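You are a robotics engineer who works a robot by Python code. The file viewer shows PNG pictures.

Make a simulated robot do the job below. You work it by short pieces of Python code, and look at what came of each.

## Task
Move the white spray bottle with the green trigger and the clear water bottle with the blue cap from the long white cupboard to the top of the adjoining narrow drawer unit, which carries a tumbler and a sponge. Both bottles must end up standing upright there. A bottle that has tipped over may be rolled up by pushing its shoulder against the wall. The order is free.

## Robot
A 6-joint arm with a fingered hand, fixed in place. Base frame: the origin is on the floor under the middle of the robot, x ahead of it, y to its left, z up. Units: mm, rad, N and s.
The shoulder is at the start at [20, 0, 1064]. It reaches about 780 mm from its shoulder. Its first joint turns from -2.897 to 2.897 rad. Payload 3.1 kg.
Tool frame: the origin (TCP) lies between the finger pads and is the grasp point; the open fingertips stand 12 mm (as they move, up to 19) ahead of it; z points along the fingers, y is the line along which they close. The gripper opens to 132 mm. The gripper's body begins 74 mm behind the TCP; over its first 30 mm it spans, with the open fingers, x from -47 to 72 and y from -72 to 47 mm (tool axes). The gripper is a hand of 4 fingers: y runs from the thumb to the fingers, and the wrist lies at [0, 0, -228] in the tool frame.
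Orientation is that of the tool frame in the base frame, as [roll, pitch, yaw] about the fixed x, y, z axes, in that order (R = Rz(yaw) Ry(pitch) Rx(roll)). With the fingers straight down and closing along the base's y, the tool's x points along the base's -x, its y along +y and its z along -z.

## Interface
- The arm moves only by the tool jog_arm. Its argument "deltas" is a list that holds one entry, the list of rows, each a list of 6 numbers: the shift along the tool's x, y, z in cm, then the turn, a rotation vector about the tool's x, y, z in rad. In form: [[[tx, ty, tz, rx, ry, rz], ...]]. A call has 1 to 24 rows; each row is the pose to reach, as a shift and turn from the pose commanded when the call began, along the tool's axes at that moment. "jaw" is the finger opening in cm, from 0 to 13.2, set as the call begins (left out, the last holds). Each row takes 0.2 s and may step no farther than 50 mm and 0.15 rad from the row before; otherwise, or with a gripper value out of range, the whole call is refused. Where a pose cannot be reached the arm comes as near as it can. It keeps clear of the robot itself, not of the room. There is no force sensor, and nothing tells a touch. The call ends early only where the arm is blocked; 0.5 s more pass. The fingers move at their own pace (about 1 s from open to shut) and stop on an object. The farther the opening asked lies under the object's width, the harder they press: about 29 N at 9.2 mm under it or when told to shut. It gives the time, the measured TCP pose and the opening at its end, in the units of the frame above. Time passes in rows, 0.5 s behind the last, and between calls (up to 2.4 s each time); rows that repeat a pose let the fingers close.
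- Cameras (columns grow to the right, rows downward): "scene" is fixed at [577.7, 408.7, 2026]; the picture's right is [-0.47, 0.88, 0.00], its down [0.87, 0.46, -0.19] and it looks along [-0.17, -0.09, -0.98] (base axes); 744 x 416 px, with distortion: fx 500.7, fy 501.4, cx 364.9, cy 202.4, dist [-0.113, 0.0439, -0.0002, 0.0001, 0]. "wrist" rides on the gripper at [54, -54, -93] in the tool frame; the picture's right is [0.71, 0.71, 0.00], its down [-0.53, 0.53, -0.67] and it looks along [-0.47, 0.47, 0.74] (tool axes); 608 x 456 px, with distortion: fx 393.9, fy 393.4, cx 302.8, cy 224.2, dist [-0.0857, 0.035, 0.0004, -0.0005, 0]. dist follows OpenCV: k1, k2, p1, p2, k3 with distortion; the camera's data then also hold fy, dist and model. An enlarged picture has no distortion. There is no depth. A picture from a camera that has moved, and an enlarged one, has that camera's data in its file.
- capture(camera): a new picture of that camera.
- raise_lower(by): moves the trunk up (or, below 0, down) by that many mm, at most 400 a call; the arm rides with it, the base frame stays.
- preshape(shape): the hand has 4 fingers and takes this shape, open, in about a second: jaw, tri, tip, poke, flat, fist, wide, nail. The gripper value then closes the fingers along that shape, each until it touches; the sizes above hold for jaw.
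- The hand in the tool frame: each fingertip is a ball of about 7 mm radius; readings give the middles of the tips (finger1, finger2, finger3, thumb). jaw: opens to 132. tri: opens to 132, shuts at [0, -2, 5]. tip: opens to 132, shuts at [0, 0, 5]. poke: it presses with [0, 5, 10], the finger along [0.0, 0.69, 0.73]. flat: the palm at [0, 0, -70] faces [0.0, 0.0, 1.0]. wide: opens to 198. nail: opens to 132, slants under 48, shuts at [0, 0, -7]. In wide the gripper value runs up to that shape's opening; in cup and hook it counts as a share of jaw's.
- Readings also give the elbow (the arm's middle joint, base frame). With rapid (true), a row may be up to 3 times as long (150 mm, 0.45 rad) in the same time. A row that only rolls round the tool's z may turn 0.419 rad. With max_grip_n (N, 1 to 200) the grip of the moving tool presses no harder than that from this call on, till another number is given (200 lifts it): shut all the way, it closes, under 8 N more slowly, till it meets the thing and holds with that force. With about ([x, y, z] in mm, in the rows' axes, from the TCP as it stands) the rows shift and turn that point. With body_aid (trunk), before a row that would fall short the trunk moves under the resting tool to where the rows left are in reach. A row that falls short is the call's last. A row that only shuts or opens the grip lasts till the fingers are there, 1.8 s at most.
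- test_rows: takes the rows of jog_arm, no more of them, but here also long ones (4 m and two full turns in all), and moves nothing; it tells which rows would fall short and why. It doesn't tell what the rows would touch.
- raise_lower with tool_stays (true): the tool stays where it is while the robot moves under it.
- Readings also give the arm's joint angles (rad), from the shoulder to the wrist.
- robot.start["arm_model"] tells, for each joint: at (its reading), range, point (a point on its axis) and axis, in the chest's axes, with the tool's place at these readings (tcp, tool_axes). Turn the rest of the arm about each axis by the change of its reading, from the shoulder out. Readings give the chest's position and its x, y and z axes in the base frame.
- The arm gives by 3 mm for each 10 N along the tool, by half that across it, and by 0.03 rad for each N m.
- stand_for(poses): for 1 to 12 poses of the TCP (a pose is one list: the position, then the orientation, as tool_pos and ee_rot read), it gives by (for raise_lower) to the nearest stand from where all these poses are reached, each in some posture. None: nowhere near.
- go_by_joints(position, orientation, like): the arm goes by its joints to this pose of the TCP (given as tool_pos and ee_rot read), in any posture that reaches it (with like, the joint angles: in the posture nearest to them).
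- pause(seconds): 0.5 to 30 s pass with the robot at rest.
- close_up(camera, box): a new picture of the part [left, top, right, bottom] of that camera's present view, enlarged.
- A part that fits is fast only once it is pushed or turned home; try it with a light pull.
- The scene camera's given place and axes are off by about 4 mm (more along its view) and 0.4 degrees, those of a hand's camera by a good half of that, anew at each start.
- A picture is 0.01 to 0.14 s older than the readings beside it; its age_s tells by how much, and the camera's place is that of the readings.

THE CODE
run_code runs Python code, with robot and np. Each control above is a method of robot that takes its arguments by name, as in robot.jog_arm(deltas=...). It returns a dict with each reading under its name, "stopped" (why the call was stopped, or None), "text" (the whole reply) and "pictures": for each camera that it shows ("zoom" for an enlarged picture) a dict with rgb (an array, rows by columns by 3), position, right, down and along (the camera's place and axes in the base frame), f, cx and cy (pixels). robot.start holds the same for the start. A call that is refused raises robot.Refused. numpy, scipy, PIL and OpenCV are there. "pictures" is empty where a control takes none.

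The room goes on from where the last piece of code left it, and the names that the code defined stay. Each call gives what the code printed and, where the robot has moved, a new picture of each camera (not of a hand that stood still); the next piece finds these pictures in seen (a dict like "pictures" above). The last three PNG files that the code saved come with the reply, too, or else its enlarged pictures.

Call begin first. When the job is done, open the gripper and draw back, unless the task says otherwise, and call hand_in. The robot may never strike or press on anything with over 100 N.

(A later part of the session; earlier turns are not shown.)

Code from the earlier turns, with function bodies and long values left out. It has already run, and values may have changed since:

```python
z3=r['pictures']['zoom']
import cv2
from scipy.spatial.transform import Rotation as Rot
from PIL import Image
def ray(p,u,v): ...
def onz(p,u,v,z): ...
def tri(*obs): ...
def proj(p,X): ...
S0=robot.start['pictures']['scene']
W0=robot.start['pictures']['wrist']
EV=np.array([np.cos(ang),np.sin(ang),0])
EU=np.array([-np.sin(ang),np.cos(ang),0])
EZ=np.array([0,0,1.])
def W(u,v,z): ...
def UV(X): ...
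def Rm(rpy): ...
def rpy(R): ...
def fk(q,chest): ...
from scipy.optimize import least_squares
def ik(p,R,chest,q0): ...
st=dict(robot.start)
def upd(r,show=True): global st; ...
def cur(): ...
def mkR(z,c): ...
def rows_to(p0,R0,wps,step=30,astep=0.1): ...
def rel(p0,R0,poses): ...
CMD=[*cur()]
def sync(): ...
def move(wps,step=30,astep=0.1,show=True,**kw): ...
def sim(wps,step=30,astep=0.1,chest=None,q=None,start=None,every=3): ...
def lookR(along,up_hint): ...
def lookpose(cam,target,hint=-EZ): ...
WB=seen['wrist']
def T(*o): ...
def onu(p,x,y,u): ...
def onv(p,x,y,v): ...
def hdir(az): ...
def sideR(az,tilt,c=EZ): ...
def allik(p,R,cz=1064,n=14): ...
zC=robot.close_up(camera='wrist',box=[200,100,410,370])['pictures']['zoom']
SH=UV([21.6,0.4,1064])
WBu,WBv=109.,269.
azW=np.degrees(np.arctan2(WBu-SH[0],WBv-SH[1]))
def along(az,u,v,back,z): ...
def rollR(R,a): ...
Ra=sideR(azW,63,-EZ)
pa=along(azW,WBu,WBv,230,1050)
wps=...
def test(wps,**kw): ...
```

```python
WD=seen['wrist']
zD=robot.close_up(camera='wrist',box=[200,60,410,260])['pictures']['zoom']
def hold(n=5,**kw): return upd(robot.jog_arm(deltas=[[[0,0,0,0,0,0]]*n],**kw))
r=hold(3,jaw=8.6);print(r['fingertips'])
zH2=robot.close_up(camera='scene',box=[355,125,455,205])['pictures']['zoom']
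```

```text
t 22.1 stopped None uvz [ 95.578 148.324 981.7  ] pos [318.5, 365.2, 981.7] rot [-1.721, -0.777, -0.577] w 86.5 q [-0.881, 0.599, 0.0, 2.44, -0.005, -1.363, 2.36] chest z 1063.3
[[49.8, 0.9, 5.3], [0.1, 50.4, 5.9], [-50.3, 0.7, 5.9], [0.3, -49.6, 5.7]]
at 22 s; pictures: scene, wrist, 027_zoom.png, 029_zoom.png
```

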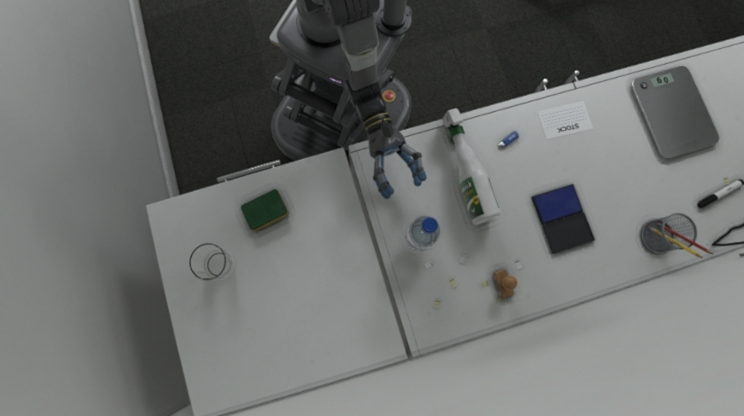

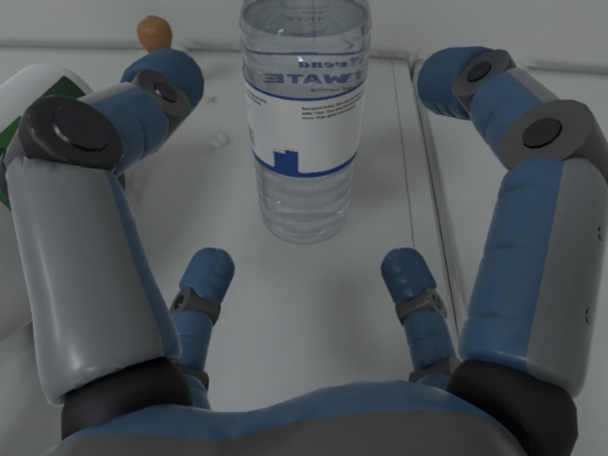

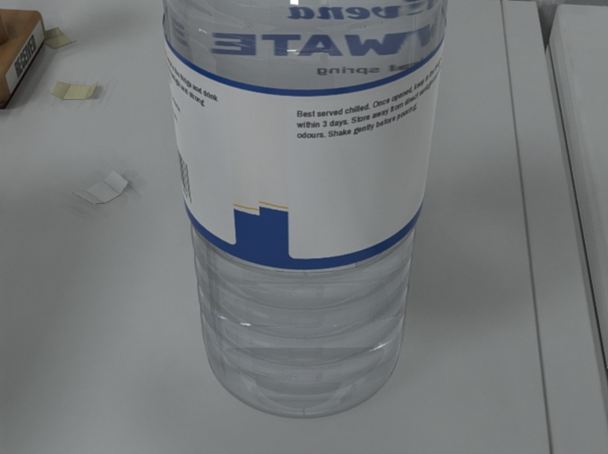

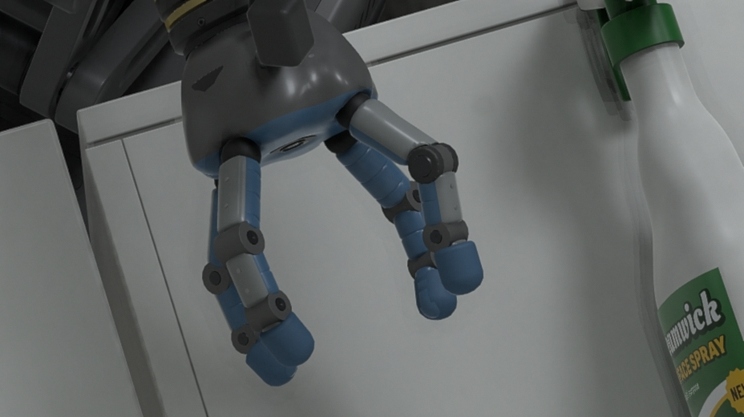

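```python
r=hold(3,jaw=13.2)
print('label mark',T((zD,289,211),(zC,299,163)),T((zD,234,209),(zC,322,163)))
# fit a vertical cylinder to the silhouette rays
def fitcyl(obs,x0):
    def f(x):
        res=[]
        for p,a,b in obs:
            o,w=ray(p,a,b);o=UV(o);w=np.array([w@EU,w@EV]);w/=np.linalg.norm(w)
            d=np.array(x[:2])-o[:2];res.append(abs(d[0]*w[1]-d[1]*w[0])-x[2])
        return res
    s=least_squares(f,x0);return s.x,s.fun
print(fitcyl([(zC,247,190),(zC,351,190),(zD,175,130),(zD,433,130),(z3,236,190),(z3,385,270),(WB,0,112)][:6],[109,269,33]))
print('base front',UV(onz(zD,302,417,848)),UV(onz(zD,302,417,852)), T((zD,302,417),(zC,299,53)))
```

```text
t 23.5 stopped None uvz [ 95.578 148.324 981.7  ] pos [318.5, 365.2, 981.7] rot [-1.721, -0.777, -0.577] w 131.4 q [-0.881, 0.599, 0.0, 2.44, -0.005, -1.363, 2.36] chest z 1063.3
label mark (array([109.6, 243. , 928.3]), array([0.2, 0.2])) (array([123.6, 242.1, 928.7]), array([0.3, 0.3]))
(array([109.044, 267.085,  33.115]), array([-0.259,  0.988, -0.268,  1.393, -1.063, -0.791]))
base front [105.926 241.335 848.   ] [105.586 238.105 852.   ] (array([107.7, 240.9, 849.2]), array([1.9, 1.9]))
at 24 s; pictures: scene, wrist
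```

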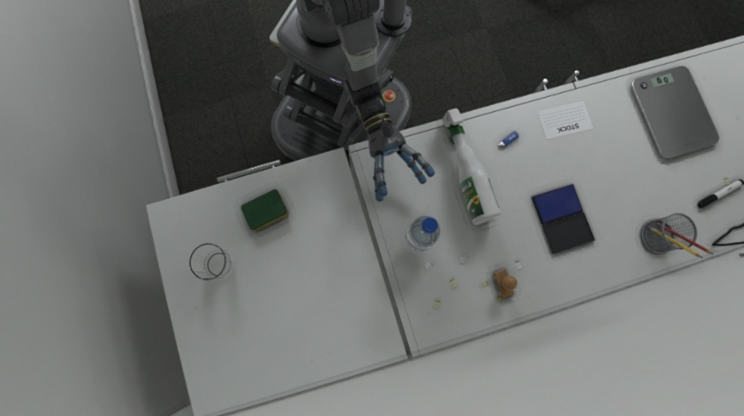

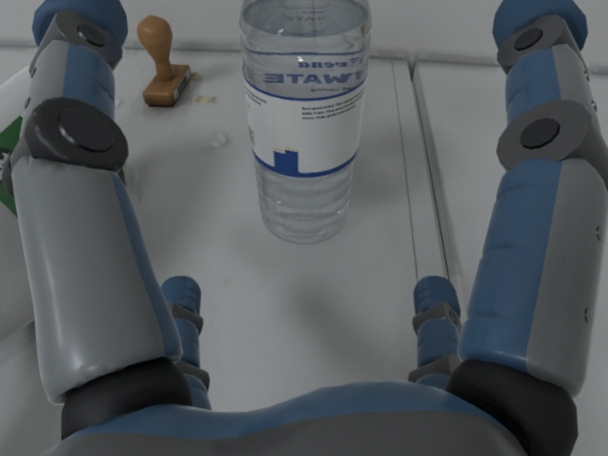

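```python
WBu,WBv=108.8,272.
RW=sideR(azW,4)
wps=[(along(azW,WBu,WBv,95,945),RW),(along(azW,WBu,WBv,60,933),RW)]
sim(wps,step=20)
r=move(wps,step=20)
zH=robot.close_up(camera='scene',box=[360,150,480,270])['pictures']['zoom']
```

```text
0 [ 97. 159. 968.] [-0.88  0.68  0.    2.38 -0.01 -1.4   2.36] e 0.0 elb [  66. -122. 1256.] wr [ 72. -67. 990.]
3 [100. 195. 939.] [-0.88  0.85  0.    2.19 -0.01 -1.4   2.36] e 0.0 elb [  69.  -92. 1220.] wr [ 75. -31. 955.]
4 [102. 212. 933.] [-0.88  0.89  0.    2.11 -0.01 -1.35  2.36] e 0.0 elb [  70.  -86. 1211.] wr [ 77. -14. 949.]
t 25.0 stopped None uvz [101.83  213.336 934.   ] pos [360.4, 415.3, 934.0] rot [-1.672, -0.781, -0.611] w 131.3 q [-0.881, 0.88, 0.0, 2.11, -0.005, -1.349, 2.36] chest z 1063.8
  err [0.983 0.393 1.   ] [-0.     0.003  0.   ]
at 25 s; pictures: scene, wrist, 034_zoom.png
```

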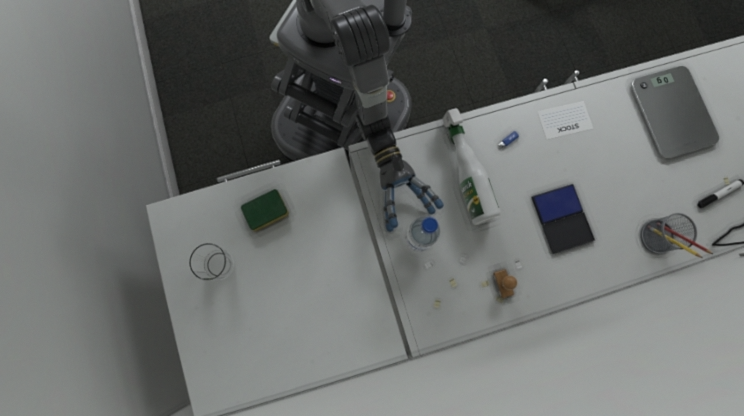

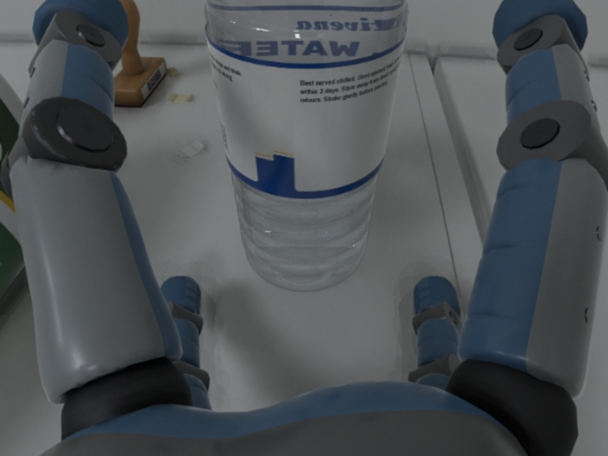

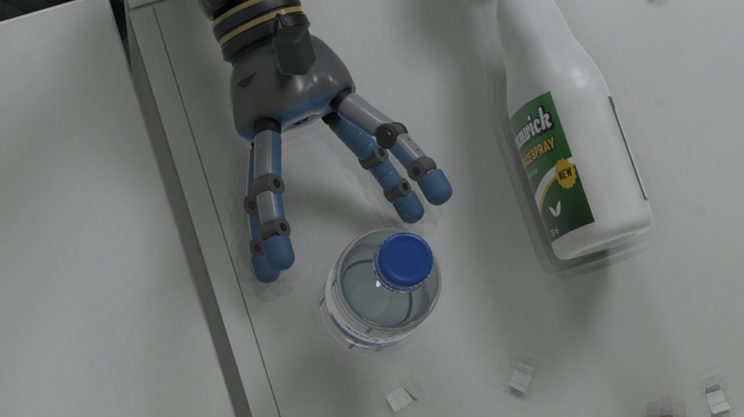

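```python
r=move([(along(azW,WBu,WBv,-1,933),RW)],step=12)
zH=robot.close_up(camera='scene',box=[380,180,470,265])['pictures']['zoom']
```

```text
t 26.8 stopped None uvz [108.256 272.76  934.2  ] pos [398.2, 461.6, 934.2] rot [-1.672, -0.781, -0.611] w 131.3 q [-0.881, 0.958, 0.0, 1.836, -0.007, -1.152, 2.361] chest z 1063.8
  err [ 0.292 -0.63   1.2  ] [-0.     0.003  0.   ]
at 27 s; pictures: scene, wrist, 037_zoom.png
```

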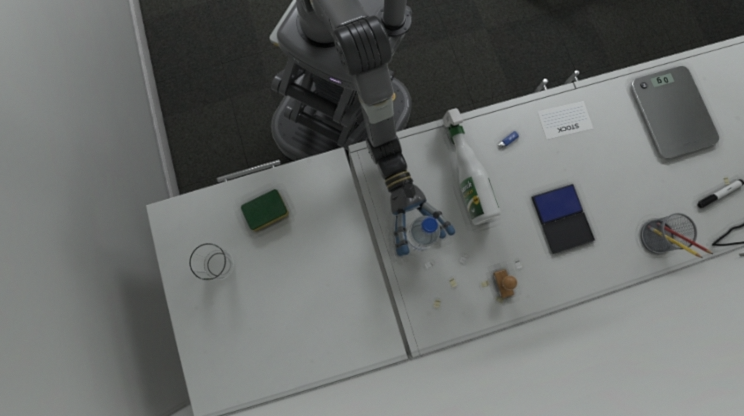

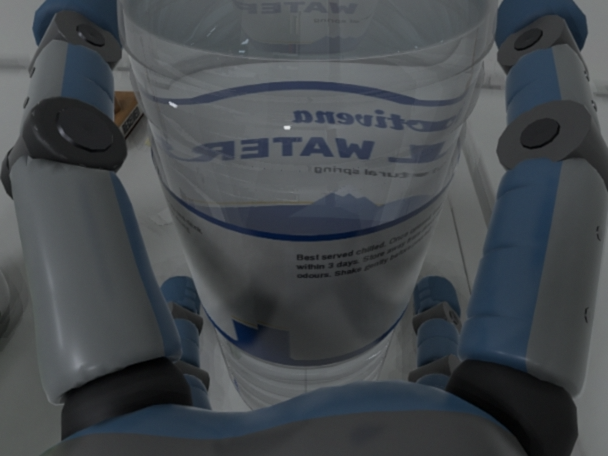

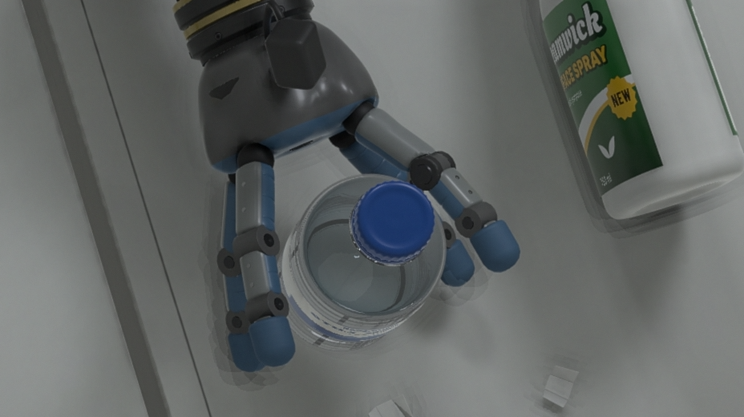

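```python
p,R=cur()
tips=np.array([p+R@np.array(t) for t in st['fingertips']])
print([UV(t).round(1) for t in tips]);print(proj(zH,tips))
print(proj(zH,[W(108.8,272,z) for z in (848,988,1071)]))
print(UV(onz(zH,393,218,1071)),UV(onz(zH,368,253,988)))
WE=seen['wrist']
print(fitcyl([(WE,155,150),(WE,467,140),(WE,187,275),(WE,428,250),(zD,175,130),(zD,433,130),(zC,247,190),(zC,351,190)],[109,269,33]))
```

```text
[array([ 58.9, 286.9, 984. ]), array([ 58.2, 280.2, 882.4]), array([160.2, 269.1, 882.4]), array([159.3, 275.9, 984.6])]
[[282.367 323.006]
 [258.755 331.843]
 [458.128 247.638]
 [497.605 231.861]]
[[348.245 292.779]
 [383.959 255.519]
 [409.947 228.406]]
[ 103.719  266.134 1071.   ] [102.64  268.999 988.   ]
(array([108.112, 261.637,  33.152]), array([-1.411,  0.982,  0.717,  0.771, -0.855,  0.079, -1.726,  1.443]))
at 27 s; pictures: none, as the robot has not moved
```

```python
r=move([(along(azW,WBu,WBv,7,933),RW)],step=12)
r=hold(2,jaw=11.2);print(r['fingertips'])
r=hold(5,jaw=8.5,max_grip_n=8);print(r['fingertips'])
r=hold(4,jaw=0,max_grip_n=25);print(r['fingertips'])
zH=robot.close_up(camera='scene',box=[380,180,470,265])['pictures']['zoom']
```

```text
t 27.3 stopped None uvz [107.631 264.279 933.7  ] pos [392.6, 455.2, 933.7] rot [-1.672, -0.781, -0.611] w 131.3 q [-0.883, 0.944, 0.0, 1.876, -0.005, -1.178, 2.36] chest z 1063.8
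  err [-0.26  -0.824  0.7  ] [-0.     0.003  0.   ]
t 28.5 stopped None uvz [107.562 264.491 933.9  ] pos [392.8, 455.3, 933.9] rot [-1.672, -0.781, -0.611] w 110.7 q [-0.883, 0.944, 0.0, 1.876, -0.005, -1.18, 2.36] chest z 1063.8
[[58.6, -0.5, 6.0], [0.2, 58.3, 5.1], [-59.3, 0.4, 6.1], [0.5, -61.2, 6.1]]
t 31.2 stopped None uvz [107.701 264.207 933.7  ] pos [392.5, 455.2, 933.7] rot [-1.672, -0.782, -0.611] w 84.7 q [-0.883, 0.944, 0.0, 1.878, -0.005, -1.182, 2.36] chest z 1063.8
[[48.0, 0.3, 5.2], [0.5, 48.9, 6.2], [-49.7, 0.1, 5.8], [-0.3, -47.9, 5.5]]
t 32.3 stopped None uvz [107.702 264.349 933.6  ] pos [392.6, 455.3, 933.6] rot [-1.672, -0.782, -0.611] w 71.9 q [-0.883, 0.944, 0.0, 1.876, -0.007, -1.182, 2.36] chest z 1063.8
[[40.4, -0.4, 4.7], [0.6, 43.7, 5.0], [-43.3, 0.1, 5.3], [-0.3, -41.8, 4.2]]
at 32 s; pictures: scene, wrist, 043_zoom.png
```

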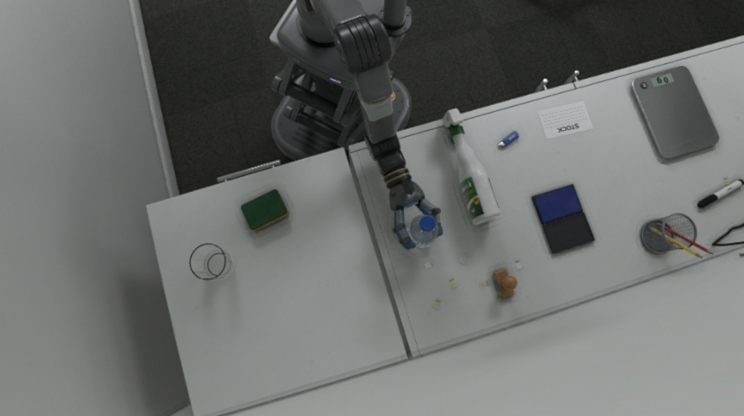

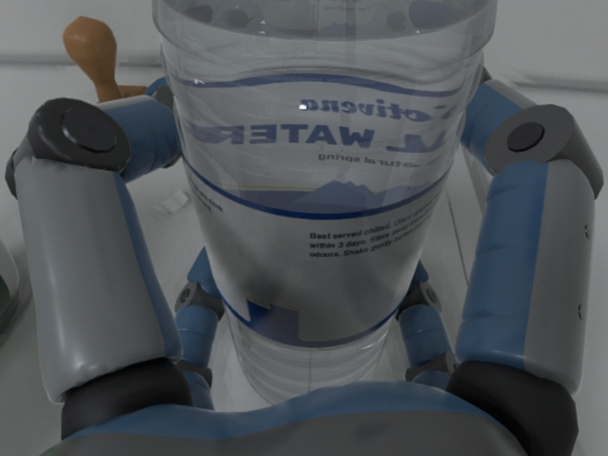

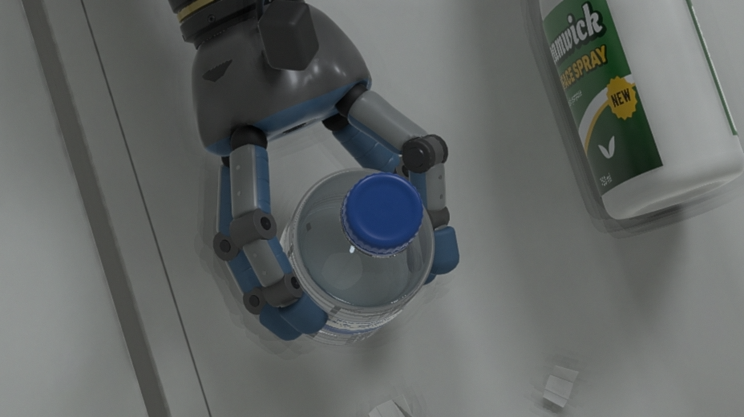

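```python
WG=seen['wrist'];pG,RG_=cur()
r=move([(CMD[0]+30*EZ,CMD[1])],step=8);print(r['fingertips'])
zH=robot.close_up(camera='scene',box=[380,180,470,265])['pictures']['zoom']
```

```text
t 33.6 stopped None uvz [108.828 263.634 963.9  ] pos [391.3, 455.6, 963.9] rot [-1.67, -0.781, -0.613] w 61.2 q [-0.881, 0.848, 0.0, 1.918, -0.007, -1.127, 2.361] chest z 1064.2
  err [-1.56  -0.424  0.9  ] [ 0.001  0.002 -0.   ]
[[36.1, -0.2, 4.2], [-0.1, 31.7, 2.7], [-31.8, -0.4, 2.9], [0.5, -36.0, 2.8]]
at 34 s; pictures: scene, wrist, 046_zoom.png
```

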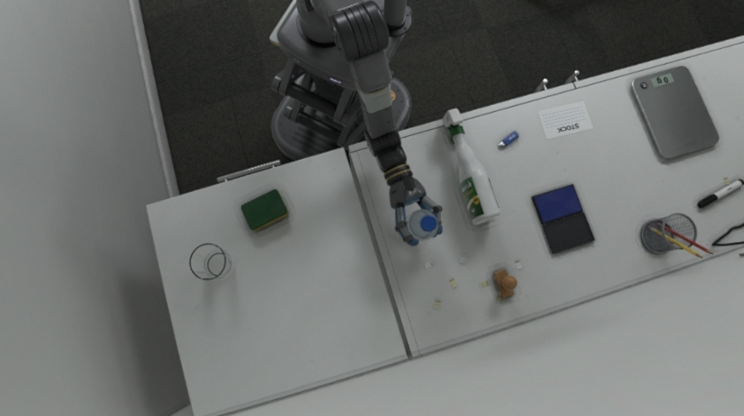

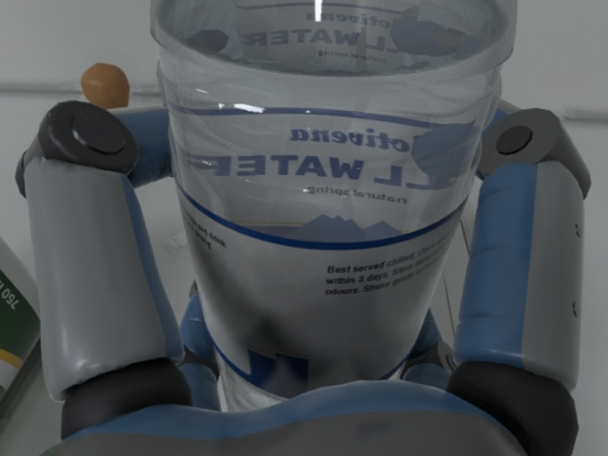

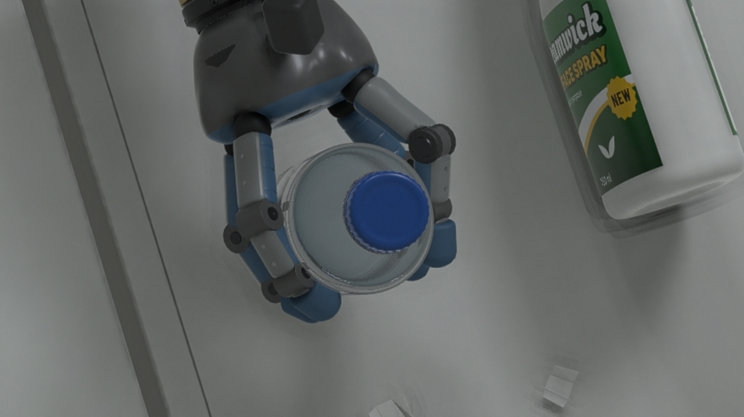

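```python
r=upd(robot.pause(seconds=2));print(r['fingertips'])
WF=robot.capture(camera='wrist')['pictures']['wrist']
zH=robot.close_up(camera='scene',box=[390,190,460,260])['pictures']['zoom']
Image.fromarray(WF['rgb']).resize((1216,912),Image.LANCZOS).save('wf.png')
Image.fromarray(zH['rgb']).resize((1488,834),Image.LANCZOS).save('zh.png')
```

```text
t 35.6 stopped None uvz [108.758 263.705 964.1  ] pos [391.4, 455.6, 964.1] rot [-1.671, -0.78, -0.616] w 61.2 q [-0.881, 0.848, 0.0, 1.918, -0.007, -1.127, 2.361] chest z 1064.2
[[36.1, -0.2, 4.2], [-0.1, 31.7, 2.7], [-31.6, 0.6, 2.3], [0.5, -36.0, 2.8]]
at 36 s; pictures: scene, wrist, wf.png, zh.png
```

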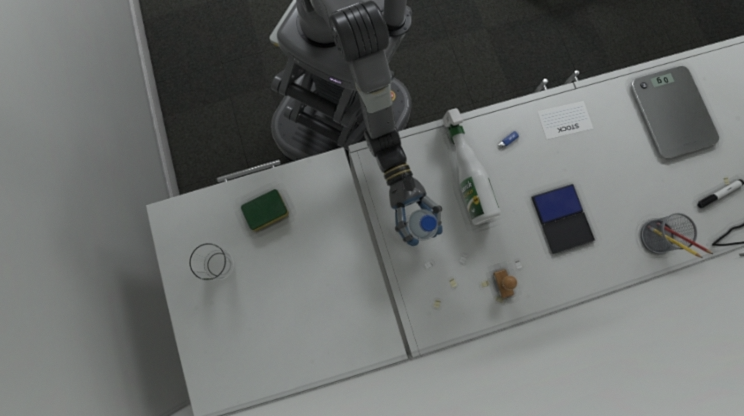

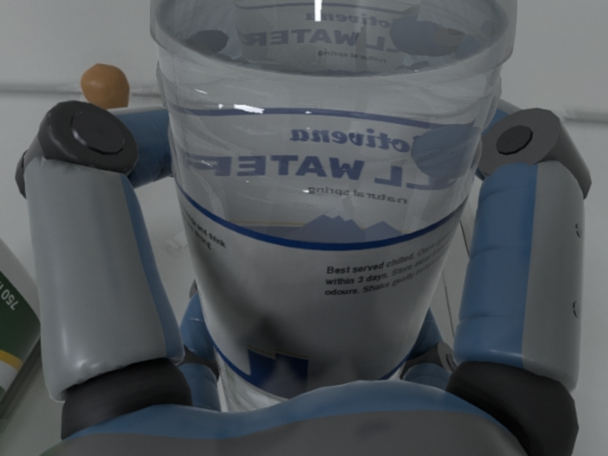

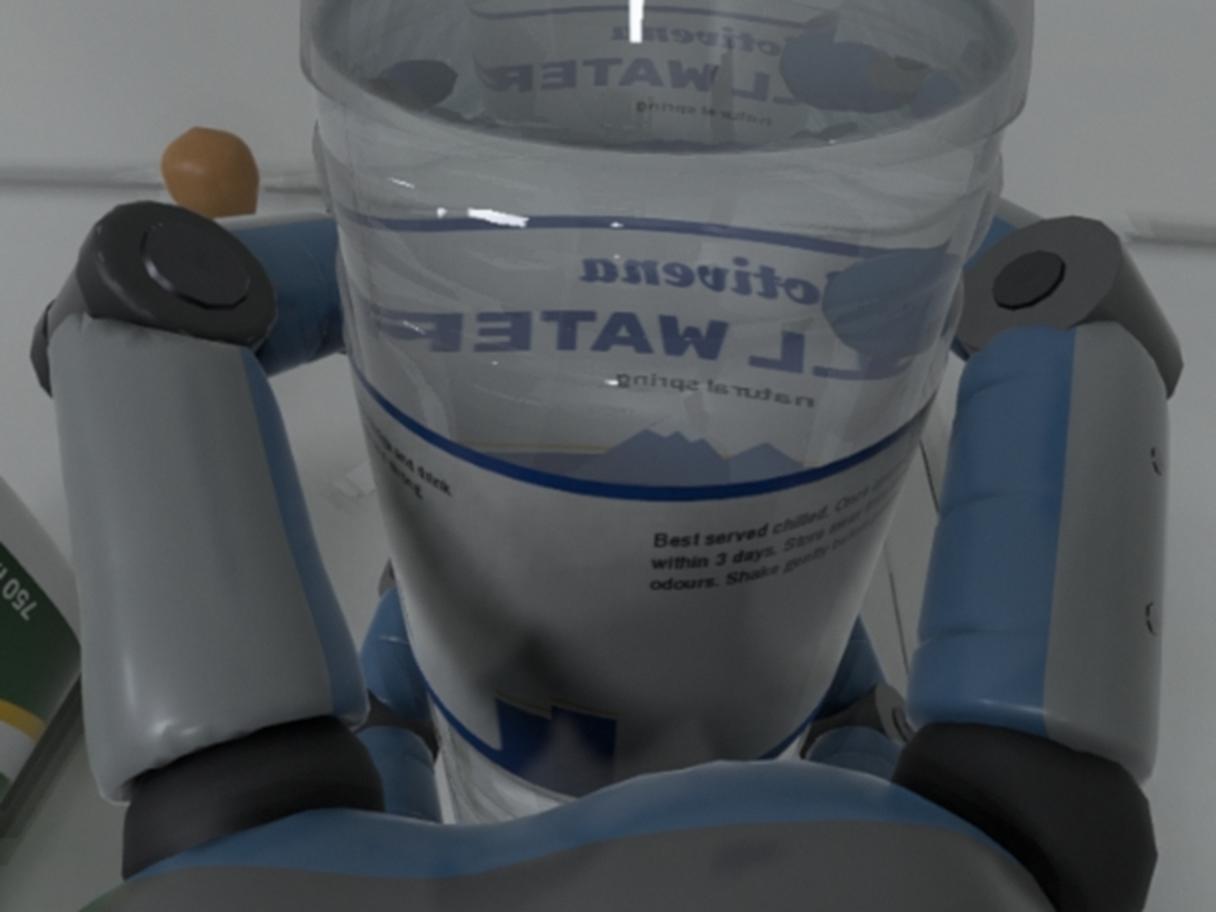

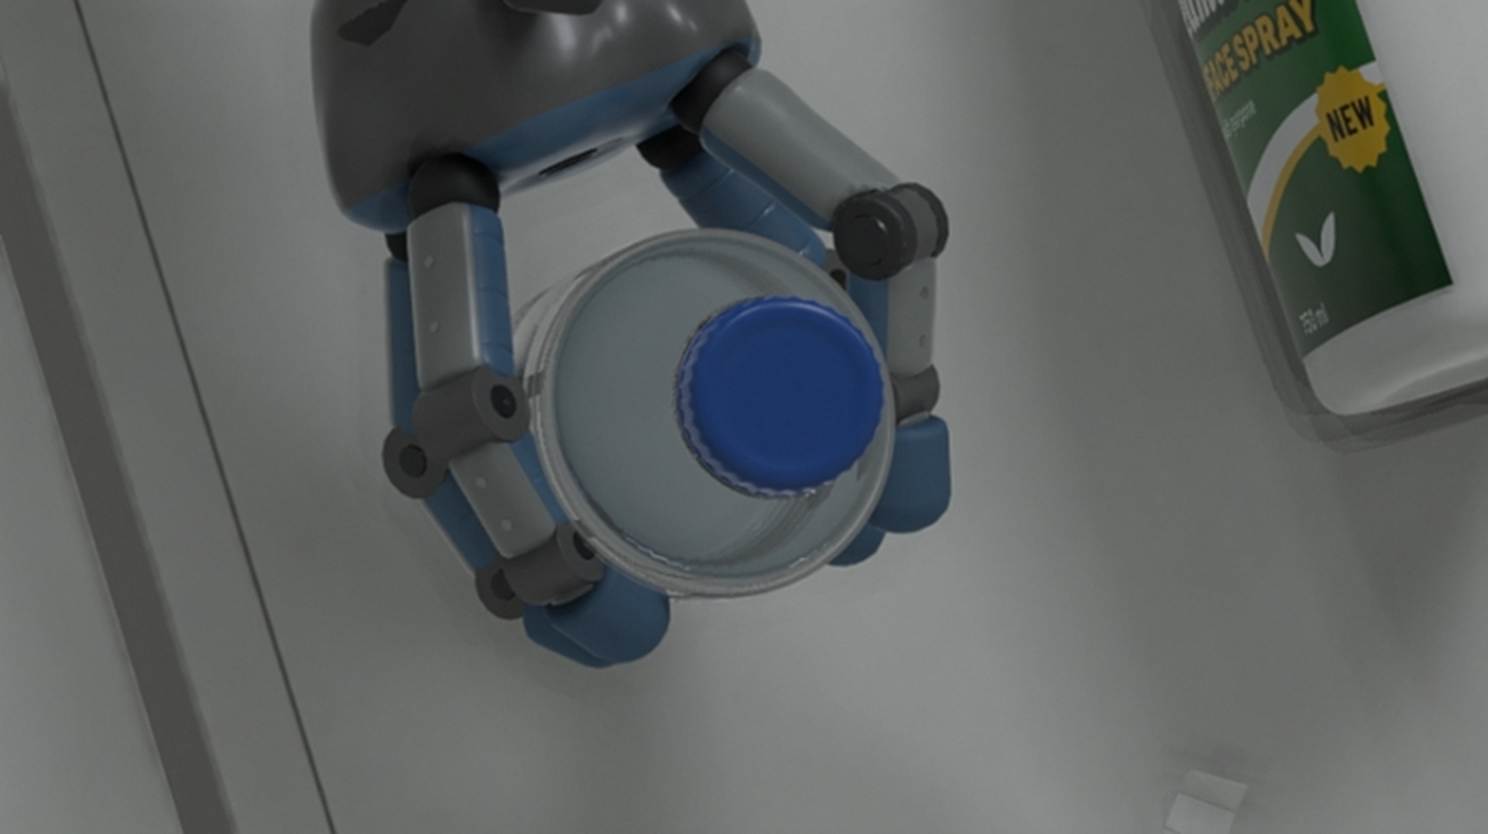

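```python
def ring_res(p,pts,c,ax,h,Rr):
    out=[]
    for a,b in pts:
        o,w=ray(p,a,b);cc=c+ax*h
        t=((cc-o)@ax)/(w@ax);X=o+t*w
        out.append((np.linalg.norm(X-cc)-Rr)*abs(w@ax))
    return out
def sil_res(p,pts,c,ax,Rr):
    out=[]
    for a,b in pts:
        o,w=ray(p,a,b);n=np.cross(w,ax);n/=np.linalg.norm(n);out.append(abs((c-o)@n)-Rr)
    return out
def pt_res(p,a,b,X):
    o,w=ray(p,a,b);d=X-o;return list(d-w*(d@w))
h2=lambda L:[((a+.5)/2-.5,(b+.5)/2-.5) for a,b in L]
topD=[(170,52),(200,71),(250,88),(305,94),(360,90),(410,75),(440,56)]
botD=[(192,226),(240,259),(305,270),(370,258),(410,230)]
topE=[(165,186),(200,215),(250,232),(305,237),(360,231),(410,215),(440,192)]
botE=[(215,328),(240,352),(300,366),(360,354),(390,330)]
def f0(x):
    c=W(x[0],x[1],848)
    return ring_res(zD,topD,c,EZ,x[2],x[4])+ring_res(zD,botD,c,EZ,x[3],x[4])+ring_res(WE,topE,c,EZ,x[2],x[4])+ring_res(WE,botE,c,EZ,x[3],x[4])+sil_res(zD,[(175,130),(433,130)],c,EZ,x[4])+sil_res(WE,[(187,275),(428,250)],c,EZ,x[4])+sil_res(zC,[(247,190),(351,190)],c,EZ,x[4])
s=least_squares(f0,[108,265,115,65,33]);print(s.x,np.round(s.fun,1))
ht,hb,Rr=s.x[2:]
topF=h2([(365,388),(420,432),(500,468),(600,489),(700,493),(800,478),(880,447),(925,415)])
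botF=h2([(432,705),(480,750),(550,788),(775,757),(810,718)])
farF=h2([(400,224),(500,219),(600,221),(700,228),(800,239),(900,252)])
silF=h2([(357,380),(395,565),(425,680),(935,405),(880,540),(830,685)])
def axv(a,b): v=EZ+a*EU+b*EV;return v/np.linalg.norm(v)
def f1(x):
    c=W(*x[:3]);ax=axv(x[3],x[4])
    return ring_res(WF,topF+farF,c,ax,ht,Rr)+ring_res(WF,botF,c,ax,hb,Rr)+sil_res(WF,silF,c,ax,Rr)
s1=least_squares(f1,[108,250,875,0,0.1]);print(s1.x,np.degrees(s1.x[3:]),np.round(s1.fun,1))
a=UV(onz(zH,392,196,1096));b=UV(onz(zH,359,204,1013));print(a,b,np.degrees((a-b)[:2]/83))
```

```text
[108.078 259.951 122.354  74.63   32.87 ] [-0.1 -0.5 -0.4 -0.1  0.2  0.5  0.8 -0.3 -0.2 -0.   0.1  0.  -0.4 -0.1 -0.  -0.   0.1  0.3  0.2 -0.4  0.4  0.1  0.3 -0.1 -1.   0.2  0.1  0.4 -1.6  1.6]
[102.641 232.815 871.334  -0.013   0.164] [-0.734  9.374] [ 0.2  0.1  0.1  0.2  0.2  0.1  0.   0.2  3.   0.2 -1.8 -2.  -0.2  2.9  0.2  0.1  0.5  0.  -0.5 -0.  -0.4 -1.4  0.5 -0.6 -0.8]
[  98.672  265.206 1096.   ] [ 100.684  255.842 1013.   ] [-1.389  6.464]
at 36 s; pictures: none, as the robot has not moved
```

```python
def f1(x):
    c=W(*x[:3]);ax=axv(x[3],x[4])
    return ring_res(WF,topF,c,ax,ht,Rr)+ring_res(WF,botF,c,ax,hb,Rr)+sil_res(WF,silF,c,ax,Rr)
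s1=least_squares(f1,[108,250,875,0,0.1]);print(s1.x,np.degrees(s1.x[3:]),np.round(s1.fun,1))
def crop(p,box,k,name):
    im=Image.fromarray(p['rgb']).crop(box);im.resize((im.width*k,im.height*k),Image.BICUBIC).save(name)
crop(W0,(410,35,490,95),10,'a.png')
zJ=robot.close_up(camera='scene',box=[320,130,380,170])['pictures']['zoom'];Image.fromarray(zJ['rgb']).save('b.png')
crop(WD,(375,35,455,95),10,'c.png')
```

```text
[102.556 233.408 870.352  -0.012   0.162] [-0.675  9.29 ] [ 0.2 -0.1 -0.1 -0.2 -0.1 -0.2 -0.1  0.3  0.4  0.2  0.6  0.2 -0.4  0.2 -0.1 -1.1  0.7 -0.4 -0.6]
at 36 s; pictures: a.png, b.png, c.png
```

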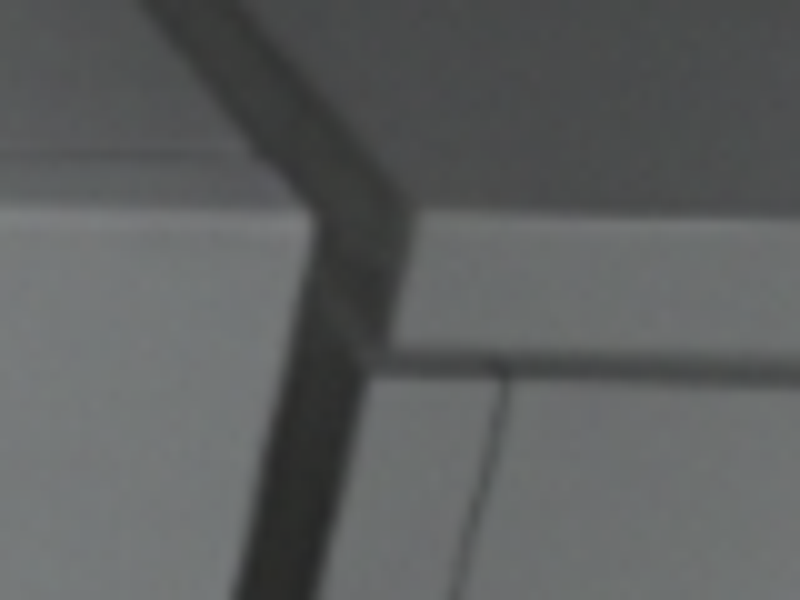

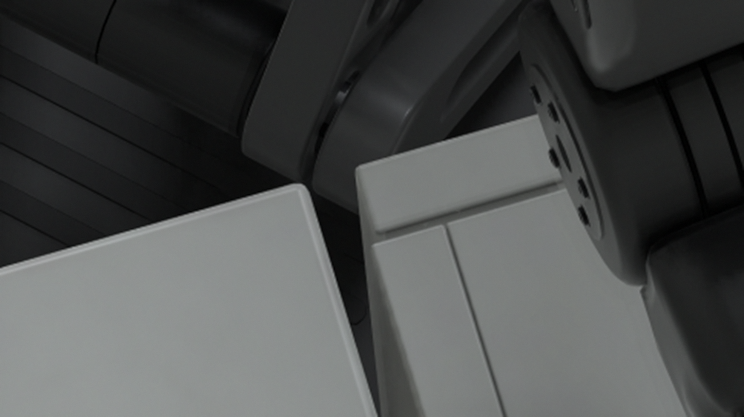

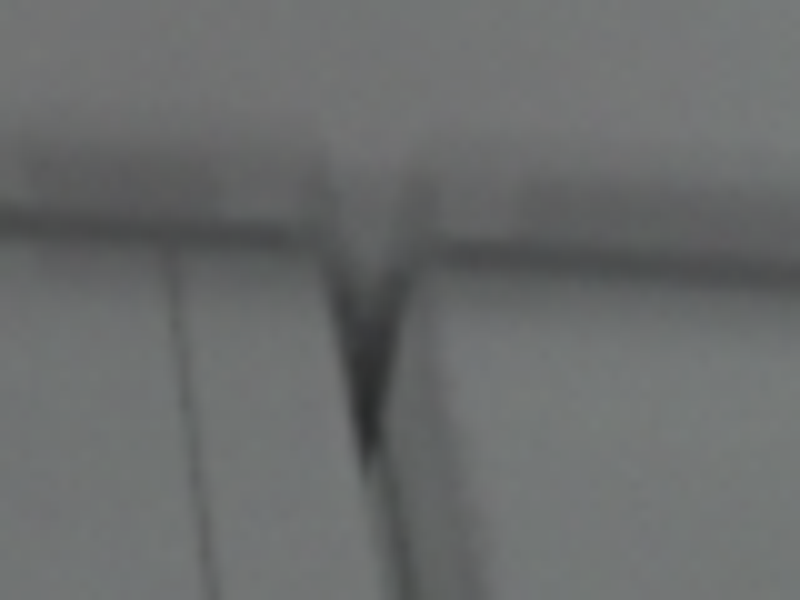

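```python
p,R=cur()
baseT=R.T@(W(102.6,233.6,870.4)-p); axT=R.T@axv(-0.014,0.15)
print(baseT,axT)
def plumb(R,axT):
    a=R@axT;c=np.cross(a,EZ);s=np.linalg.norm(c)
    return Rot.from_rotvec(c/s*np.arctan2(s,a@EZ)).as_matrix()@R
def azof(u,v): return np.degrees(np.arctan2(u-SH[0],v-SH[1]))
def placepose(u,v,zb,baseT,axT,az=None,tilt=4):
    R=plumb(sideR(azof(u,v) if az is None else az,tilt),axT);return W(u,v,zb)-R@baseT,R
P1=placepose(103,255,848+65,baseT,axT);P2=placepose(-20,310,848+65,baseT,axT);P3=placepose(-150,345,848+45,baseT,axT);P4=placepose(-150,345,848,baseT,axT)
print(UV(P4[0]),P4[1][:,2])
sim([P1,P2,P3,P4],step=20,astep=0.05)
r=move([P1,P2,P3],step=20,astep=0.05);print(r['fingertips'])
zH=robot.close_up(camera='scene',box=[265,230,385,330])['pictures']['zoom']
```

```text
[-65.343  69.897 -23.846] [ 0.724 -0.686  0.075]
[-149.12   362.534  945.035] [0.878 0.473 0.075]
0 [109. 267. 979.] [-0.89  0.85  0.    1.9   0.   -1.16  2.35] e 0.0 elb [  70.  -92. 1221.] wr [ 84.  40. 984.]
3 [  92.  279. 1010.] [-0.86  0.84  0.    1.86  0.01 -1.2   2.33] e 0.0 elb [  64.  -93. 1223.] wr [ 76.  52. 993.]
6 [  38.  303. 1010.] [-0.77  0.89  0.    1.75  0.   -1.14  2.33] e 0.0 elb [  43.  -86. 1213.] wr [ 41.  76. 993.]
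9 [ -16.  327. 1010.] [-0.69  0.95  0.    1.6   0.01 -1.05  2.32] e 0.0 elb [  23.  -78. 1198.] wr [  7. 101. 993.]
12 [ -73.  342. 1001.] [-0.6   1.03  0.    1.45  0.   -0.99  2.33] e 0.0 elb [   1.  -71. 1177.] wr [-32. 119. 984.]
15 [-130.  357.  993.] [-0.53  1.14  0.    1.26  0.01 -0.9   2.32] e 0.0 elb [ -20.  -65. 1150.] wr [-72. 138. 976.]
18 [-149.  363.  960.] [-0.5   1.26  0.    1.12  0.01 -0.89  2.32] e 0.0 elb [ -28.  -58. 1116.] wr [-85. 144. 943.]
19 [-149.  363.  945.] [-0.5   1.31  0.    1.09  0.01 -0.9   2.32] e 0.0 elb [ -29.  -56. 1104.] wr [-85. 144. 928.]
t 40.2 stopped None uvz [-149.732  359.769  992.3  ] pos [641.3, 339.0, 992.3] rot [-1.457, -0.807, -1.158] w 61.4 q [-0.499, 1.155, 0.0, 1.206, 0.005, -0.871, 2.328] chest z 1064.6
  err [-1.539 -2.377  2.265] [ 0.003 -0.002  0.001]
[[35.3, 0.2, 2.5], [-0.1, 31.7, 2.7], [-31.6, 0.6, 2.3], [0.5, -36.0, 2.8]]
at 40 s; pictures: scene, wrist, 054_zoom.png
```

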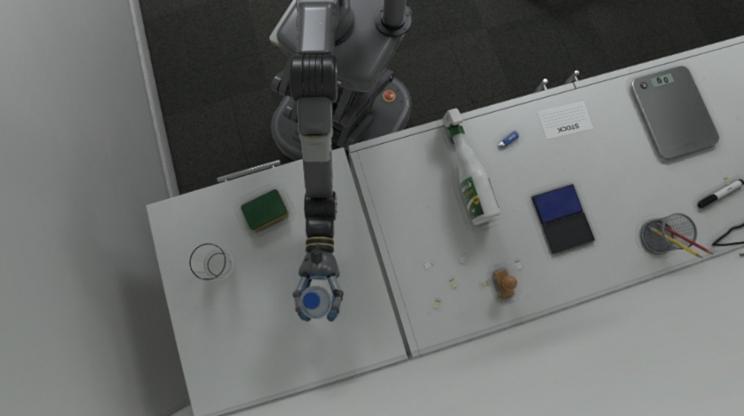

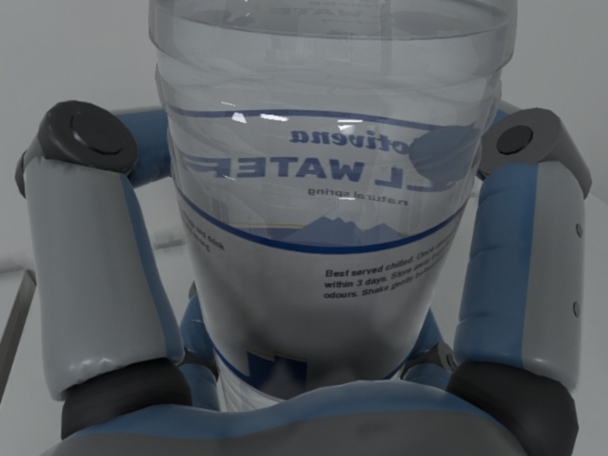

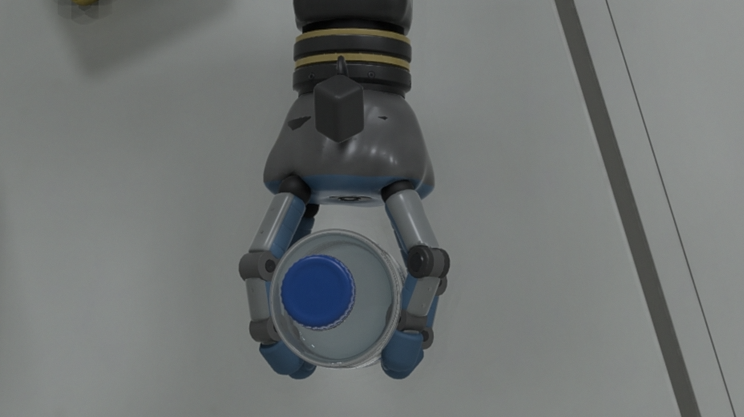

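```python
a=UV(onz(zH,316,289,895+222));b=UV(onz(zH,335,297,895+140));print(a,b,np.degrees((a-b)[:2]/83))
r=move([(P4[0]+10*EZ,P4[1])],step=10)
p,R=cur();print('base',UV(p+R@baseT))
zH=robot.close_up(camera='scene',box=[265,180,385,330])['pictures']['zoom']
```

```text
[-148.846  339.769 1117.   ] [-149.664  343.77  1035.   ] [ 0.565 -2.762]
t 41.5 stopped None uvz [-149.932  361.539  957.4  ] pos [642.7, 340.1, 957.4] rot [-1.457, -0.807, -1.158] w 61.4 q [-0.501, 1.258, 0.0, 1.14, 0.005, -0.909, 2.328] chest z 1064.6
  err [-0.139 -1.277  2.365] [ 0.003 -0.002  0.001]
base [-150.757  344.353  860.303]
at 42 s; pictures: scene, wrist, 057_zoom.png
```

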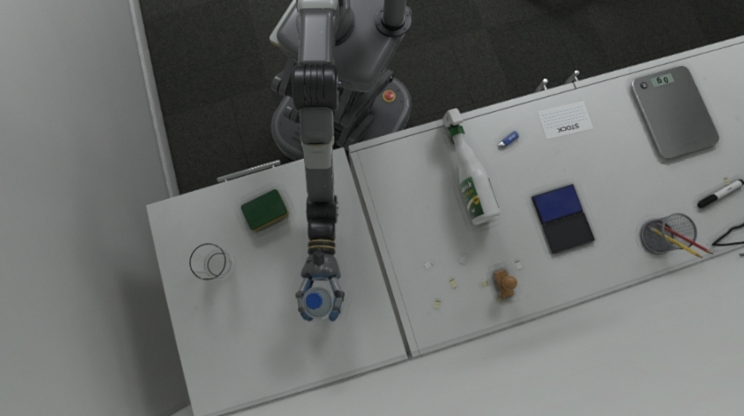

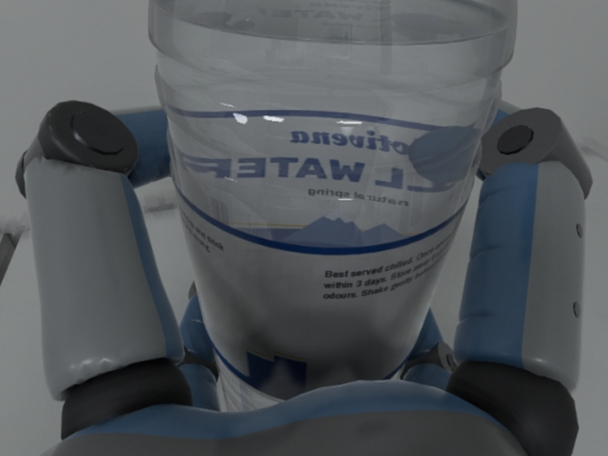

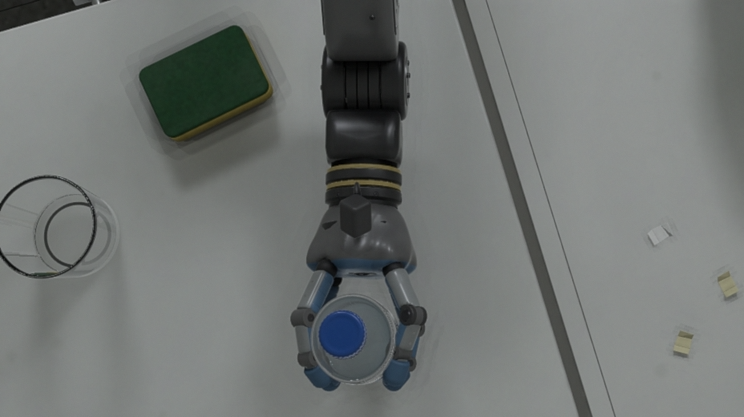

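```python
def wpic(r=None):
    if r and 'wrist' in r['pictures']: return r['pictures']['wrist']
    return robot.capture(camera='wrist')['pictures']['wrist']
def shift(A,B,box):
    l,t,rr,b=box
    a=cv2.cvtColor(A['rgb'],cv2.COLOR_RGB2GRAY).astype(np.float32)[t:b,l:rr];c=cv2.cvtColor(B['rgb'],cv2.COLOR_RGB2GRAY).astype(np.float32)[t:b,l:rr]
    return np.round(cv2.phaseCorrelate(a,c,cv2.createHanningWindow((rr-l,b-t),cv2.CV_32F))[0],2)
ref=seen['wrist']
for dz in (5,1,-2,-4):
    r=move([(P4[0]+dz*EZ,P4[1])],step=3,show=False);w=wpic(r);p,R=cur()
    sh=shift(ref,w,(300,225,430,310))
    print(dz,'base',UV(p+R@baseT),'err',(p-CMD[0]).round(1),Rot.from_matrix(R@CMD[1].T).as_rotvec(),sh,r['gripper_width'])
    if np.abs(sh).max()>1.5: break
```

```text
5 base [-151.607  344.076  854.903] err [ 0.3 -2.1  2. ] [ 0.003 -0.002  0.001] [ 0.38 -0.12] 61.4
1 base [-151.18   344.497  850.203] err [ 0.3 -1.5  1.3] [ 0.003 -0.002  0.001] [0.58 0.27] 61.4
-2 base [-150.062  342.51   847.603] err [-1.9 -2.1  1.7] [ 0.003 -0.002  0.001] [0.58 0.24] 61.4
-4 base [-149.837  344.417  846.803] err [-0.7 -0.6  2.9] [ 0.003 -0.002  0.001] [0.6  0.27] 61.4
at 45 s; pictures: scene, wrist
```

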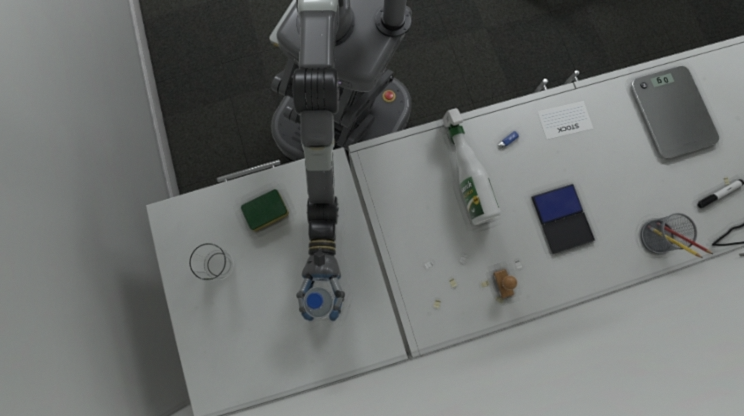

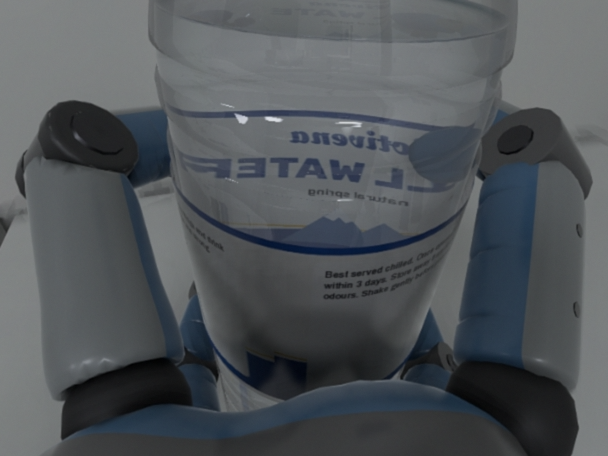

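```python
for dz in (-6,-8):
    r=move([(P4[0]+dz*EZ,P4[1])],step=3,show=False);w=wpic(r);p,R=cur()
    sh=shift(ref,w,(300,225,430,310))
    print(dz,'base',UV(p+R@baseT),'err',(p-CMD[0]).round(1),Rot.from_matrix(R@CMD[1].T).as_rotvec(),sh,r['gripper_width'],r['fingertips'])
    if np.abs(sh).max()>1.5: break
```

```text
-6 base [-150.271  343.006  844.703] err [-1.4 -1.9  2.8] [ 0.003 -0.002  0.001] [0.63 0.31] 61.4 [[35.3, 0.2, 2.5], [-0.1, 31.7, 2.7], [-31.6, 0.6, 2.3], [0.5, -36.0, 2.8]]
-8 base [-150.763  343.504  843.003] err [-0.7 -1.9  3.1] [ 0.003 -0.002  0.001] [ 1.09 -0.99] 61.9 [[35.3, 0.2, 2.5], [-0.1, 31.7, 2.7], [-31.6, 0.6, 2.3], [0.5, -36.0, 2.8]]
at 46 s; pictures: scene, wrist
```

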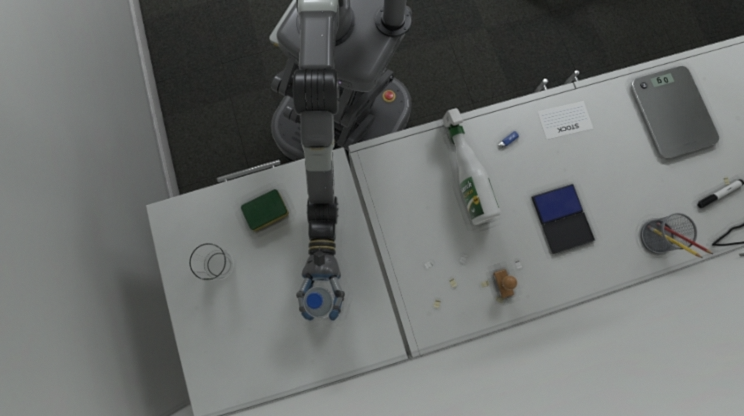

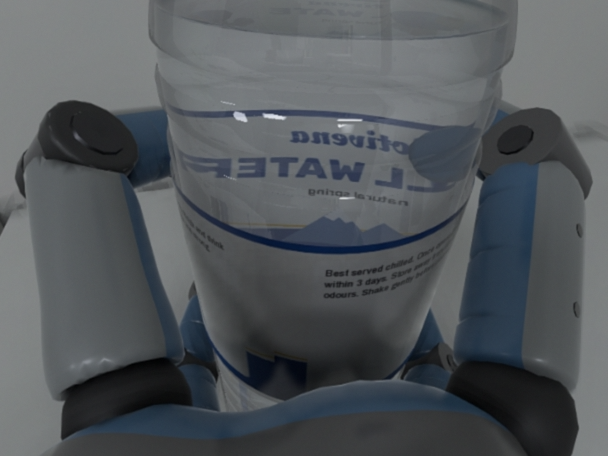

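```python
r=move([(P4[0]-9.5*EZ,P4[1])],step=3,show=False);w=wpic(r);print(shift(ref,w,(300,225,430,310)))
for j in (6.2,7.2,8.5,10.5,13.2):
    r=upd(robot.jog_arm(deltas=[[[0]*6]*2],jaw=j),False);print(j,r['gripper_width'],r['fingertips'])
zH=robot.close_up(camera='scene',box=[275,255,365,335])['pictures']['zoom']
```

```text
[ 1.27 -1.74]
6.2 62.1 [[38.1, 0.9, 5.2], [-0.5, 34.7, 3.9], [-32.8, 0.8, 3.8], [0.7, -39.6, 5.1]]
7.2 69.9 [[43.6, -0.5, 4.5], [-0.4, 38.8, 5.3], [-37.8, -0.3, 4.0], [0.6, -42.8, 4.6]]
8.5 85.2 [[49.7, -0.8, 4.8], [-0.6, 49.2, 4.9], [-49.1, 0.0, 5.3], [-0.4, -49.7, 5.0]]
10.5 101.9 [[58.1, -0.3, 5.1], [-0.6, 59.0, 5.3], [-58.6, 0.0, 5.0], [0.0, -59.4, 4.9]]
13.2 131.9 [[72.9, -0.3, 5.0], [0.6, 72.4, 5.3], [-72.5, 0.4, 4.7], [0.1, -72.6, 5.3]]
at 52 s; pictures: scene, wrist, 080_zoom.png
```

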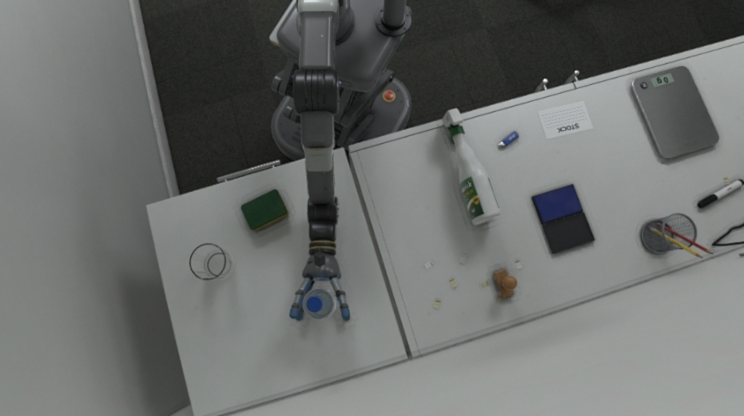

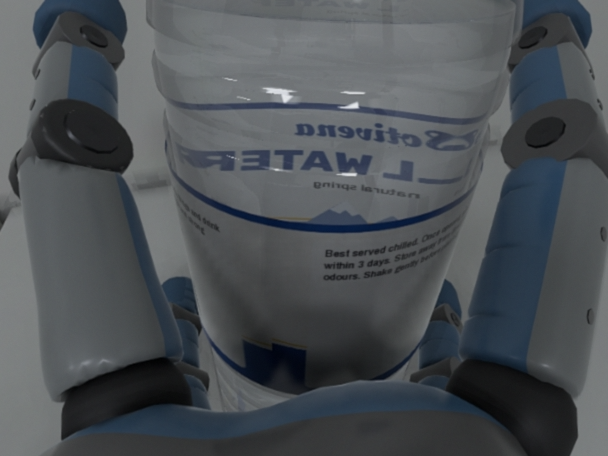

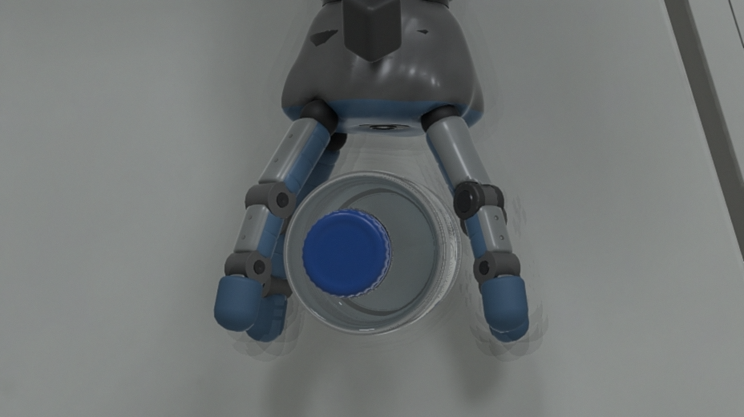

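```python
zt=CMD[1][:,2].copy();zt[2]=0;zt/=np.linalg.norm(zt);side=np.cross(EZ,zt)
p0=CMD[0].copy()
wps=[(p0-zt*20-side*2+2*EZ,CMD[1]),(p0-zt*90-side*2+12*EZ,CMD[1])]
r=move(wps,step=12)
wps=[(p0-zt*170+70*EZ,sideR(azof(-150,345),12))]
sim(wps)
r=move(wps,step=25)
```

```text
t 55.0 stopped None uvz [-126.705  275.178  949.9  ] pos [564.9, 296.0, 949.9] rot [-1.461, -0.808, -1.154] w 131.9 q [-0.497, 1.058, 0.0, 1.691, 0.003, -1.257, 2.33] chest z 1064.2
  err [ 0.357 -0.95   2.365] [0.001 0.    0.002]
0 [-120.  257.  962.] [-0.5   0.94  0.    1.83  0.01 -1.2   2.33] e 0.0 elb [ -20.  -87. 1201.] wr [-56.  38. 961.]
3 [-101.  199. 1006.] [-0.51  0.54  0.    2.16  0.02 -0.92  2.35] e 0.0 elb [  -0. -155. 1283.] wr [ -39.  -15. 1053.]
t 56.3 stopped None uvz [-101.223  197.782 1006.4  ] pos [491.9, 259.8, 1006.4] rot [-1.858, -0.765, -0.879] w 131.9 q [-0.511, 0.531, 0.0, 2.166, 0.028, -0.922, 2.346] chest z 1064.2
  err [-1.256 -0.985  0.865] [ 0.001 -0.003 -0.004]
at 56 s; pictures: scene, wrist
```

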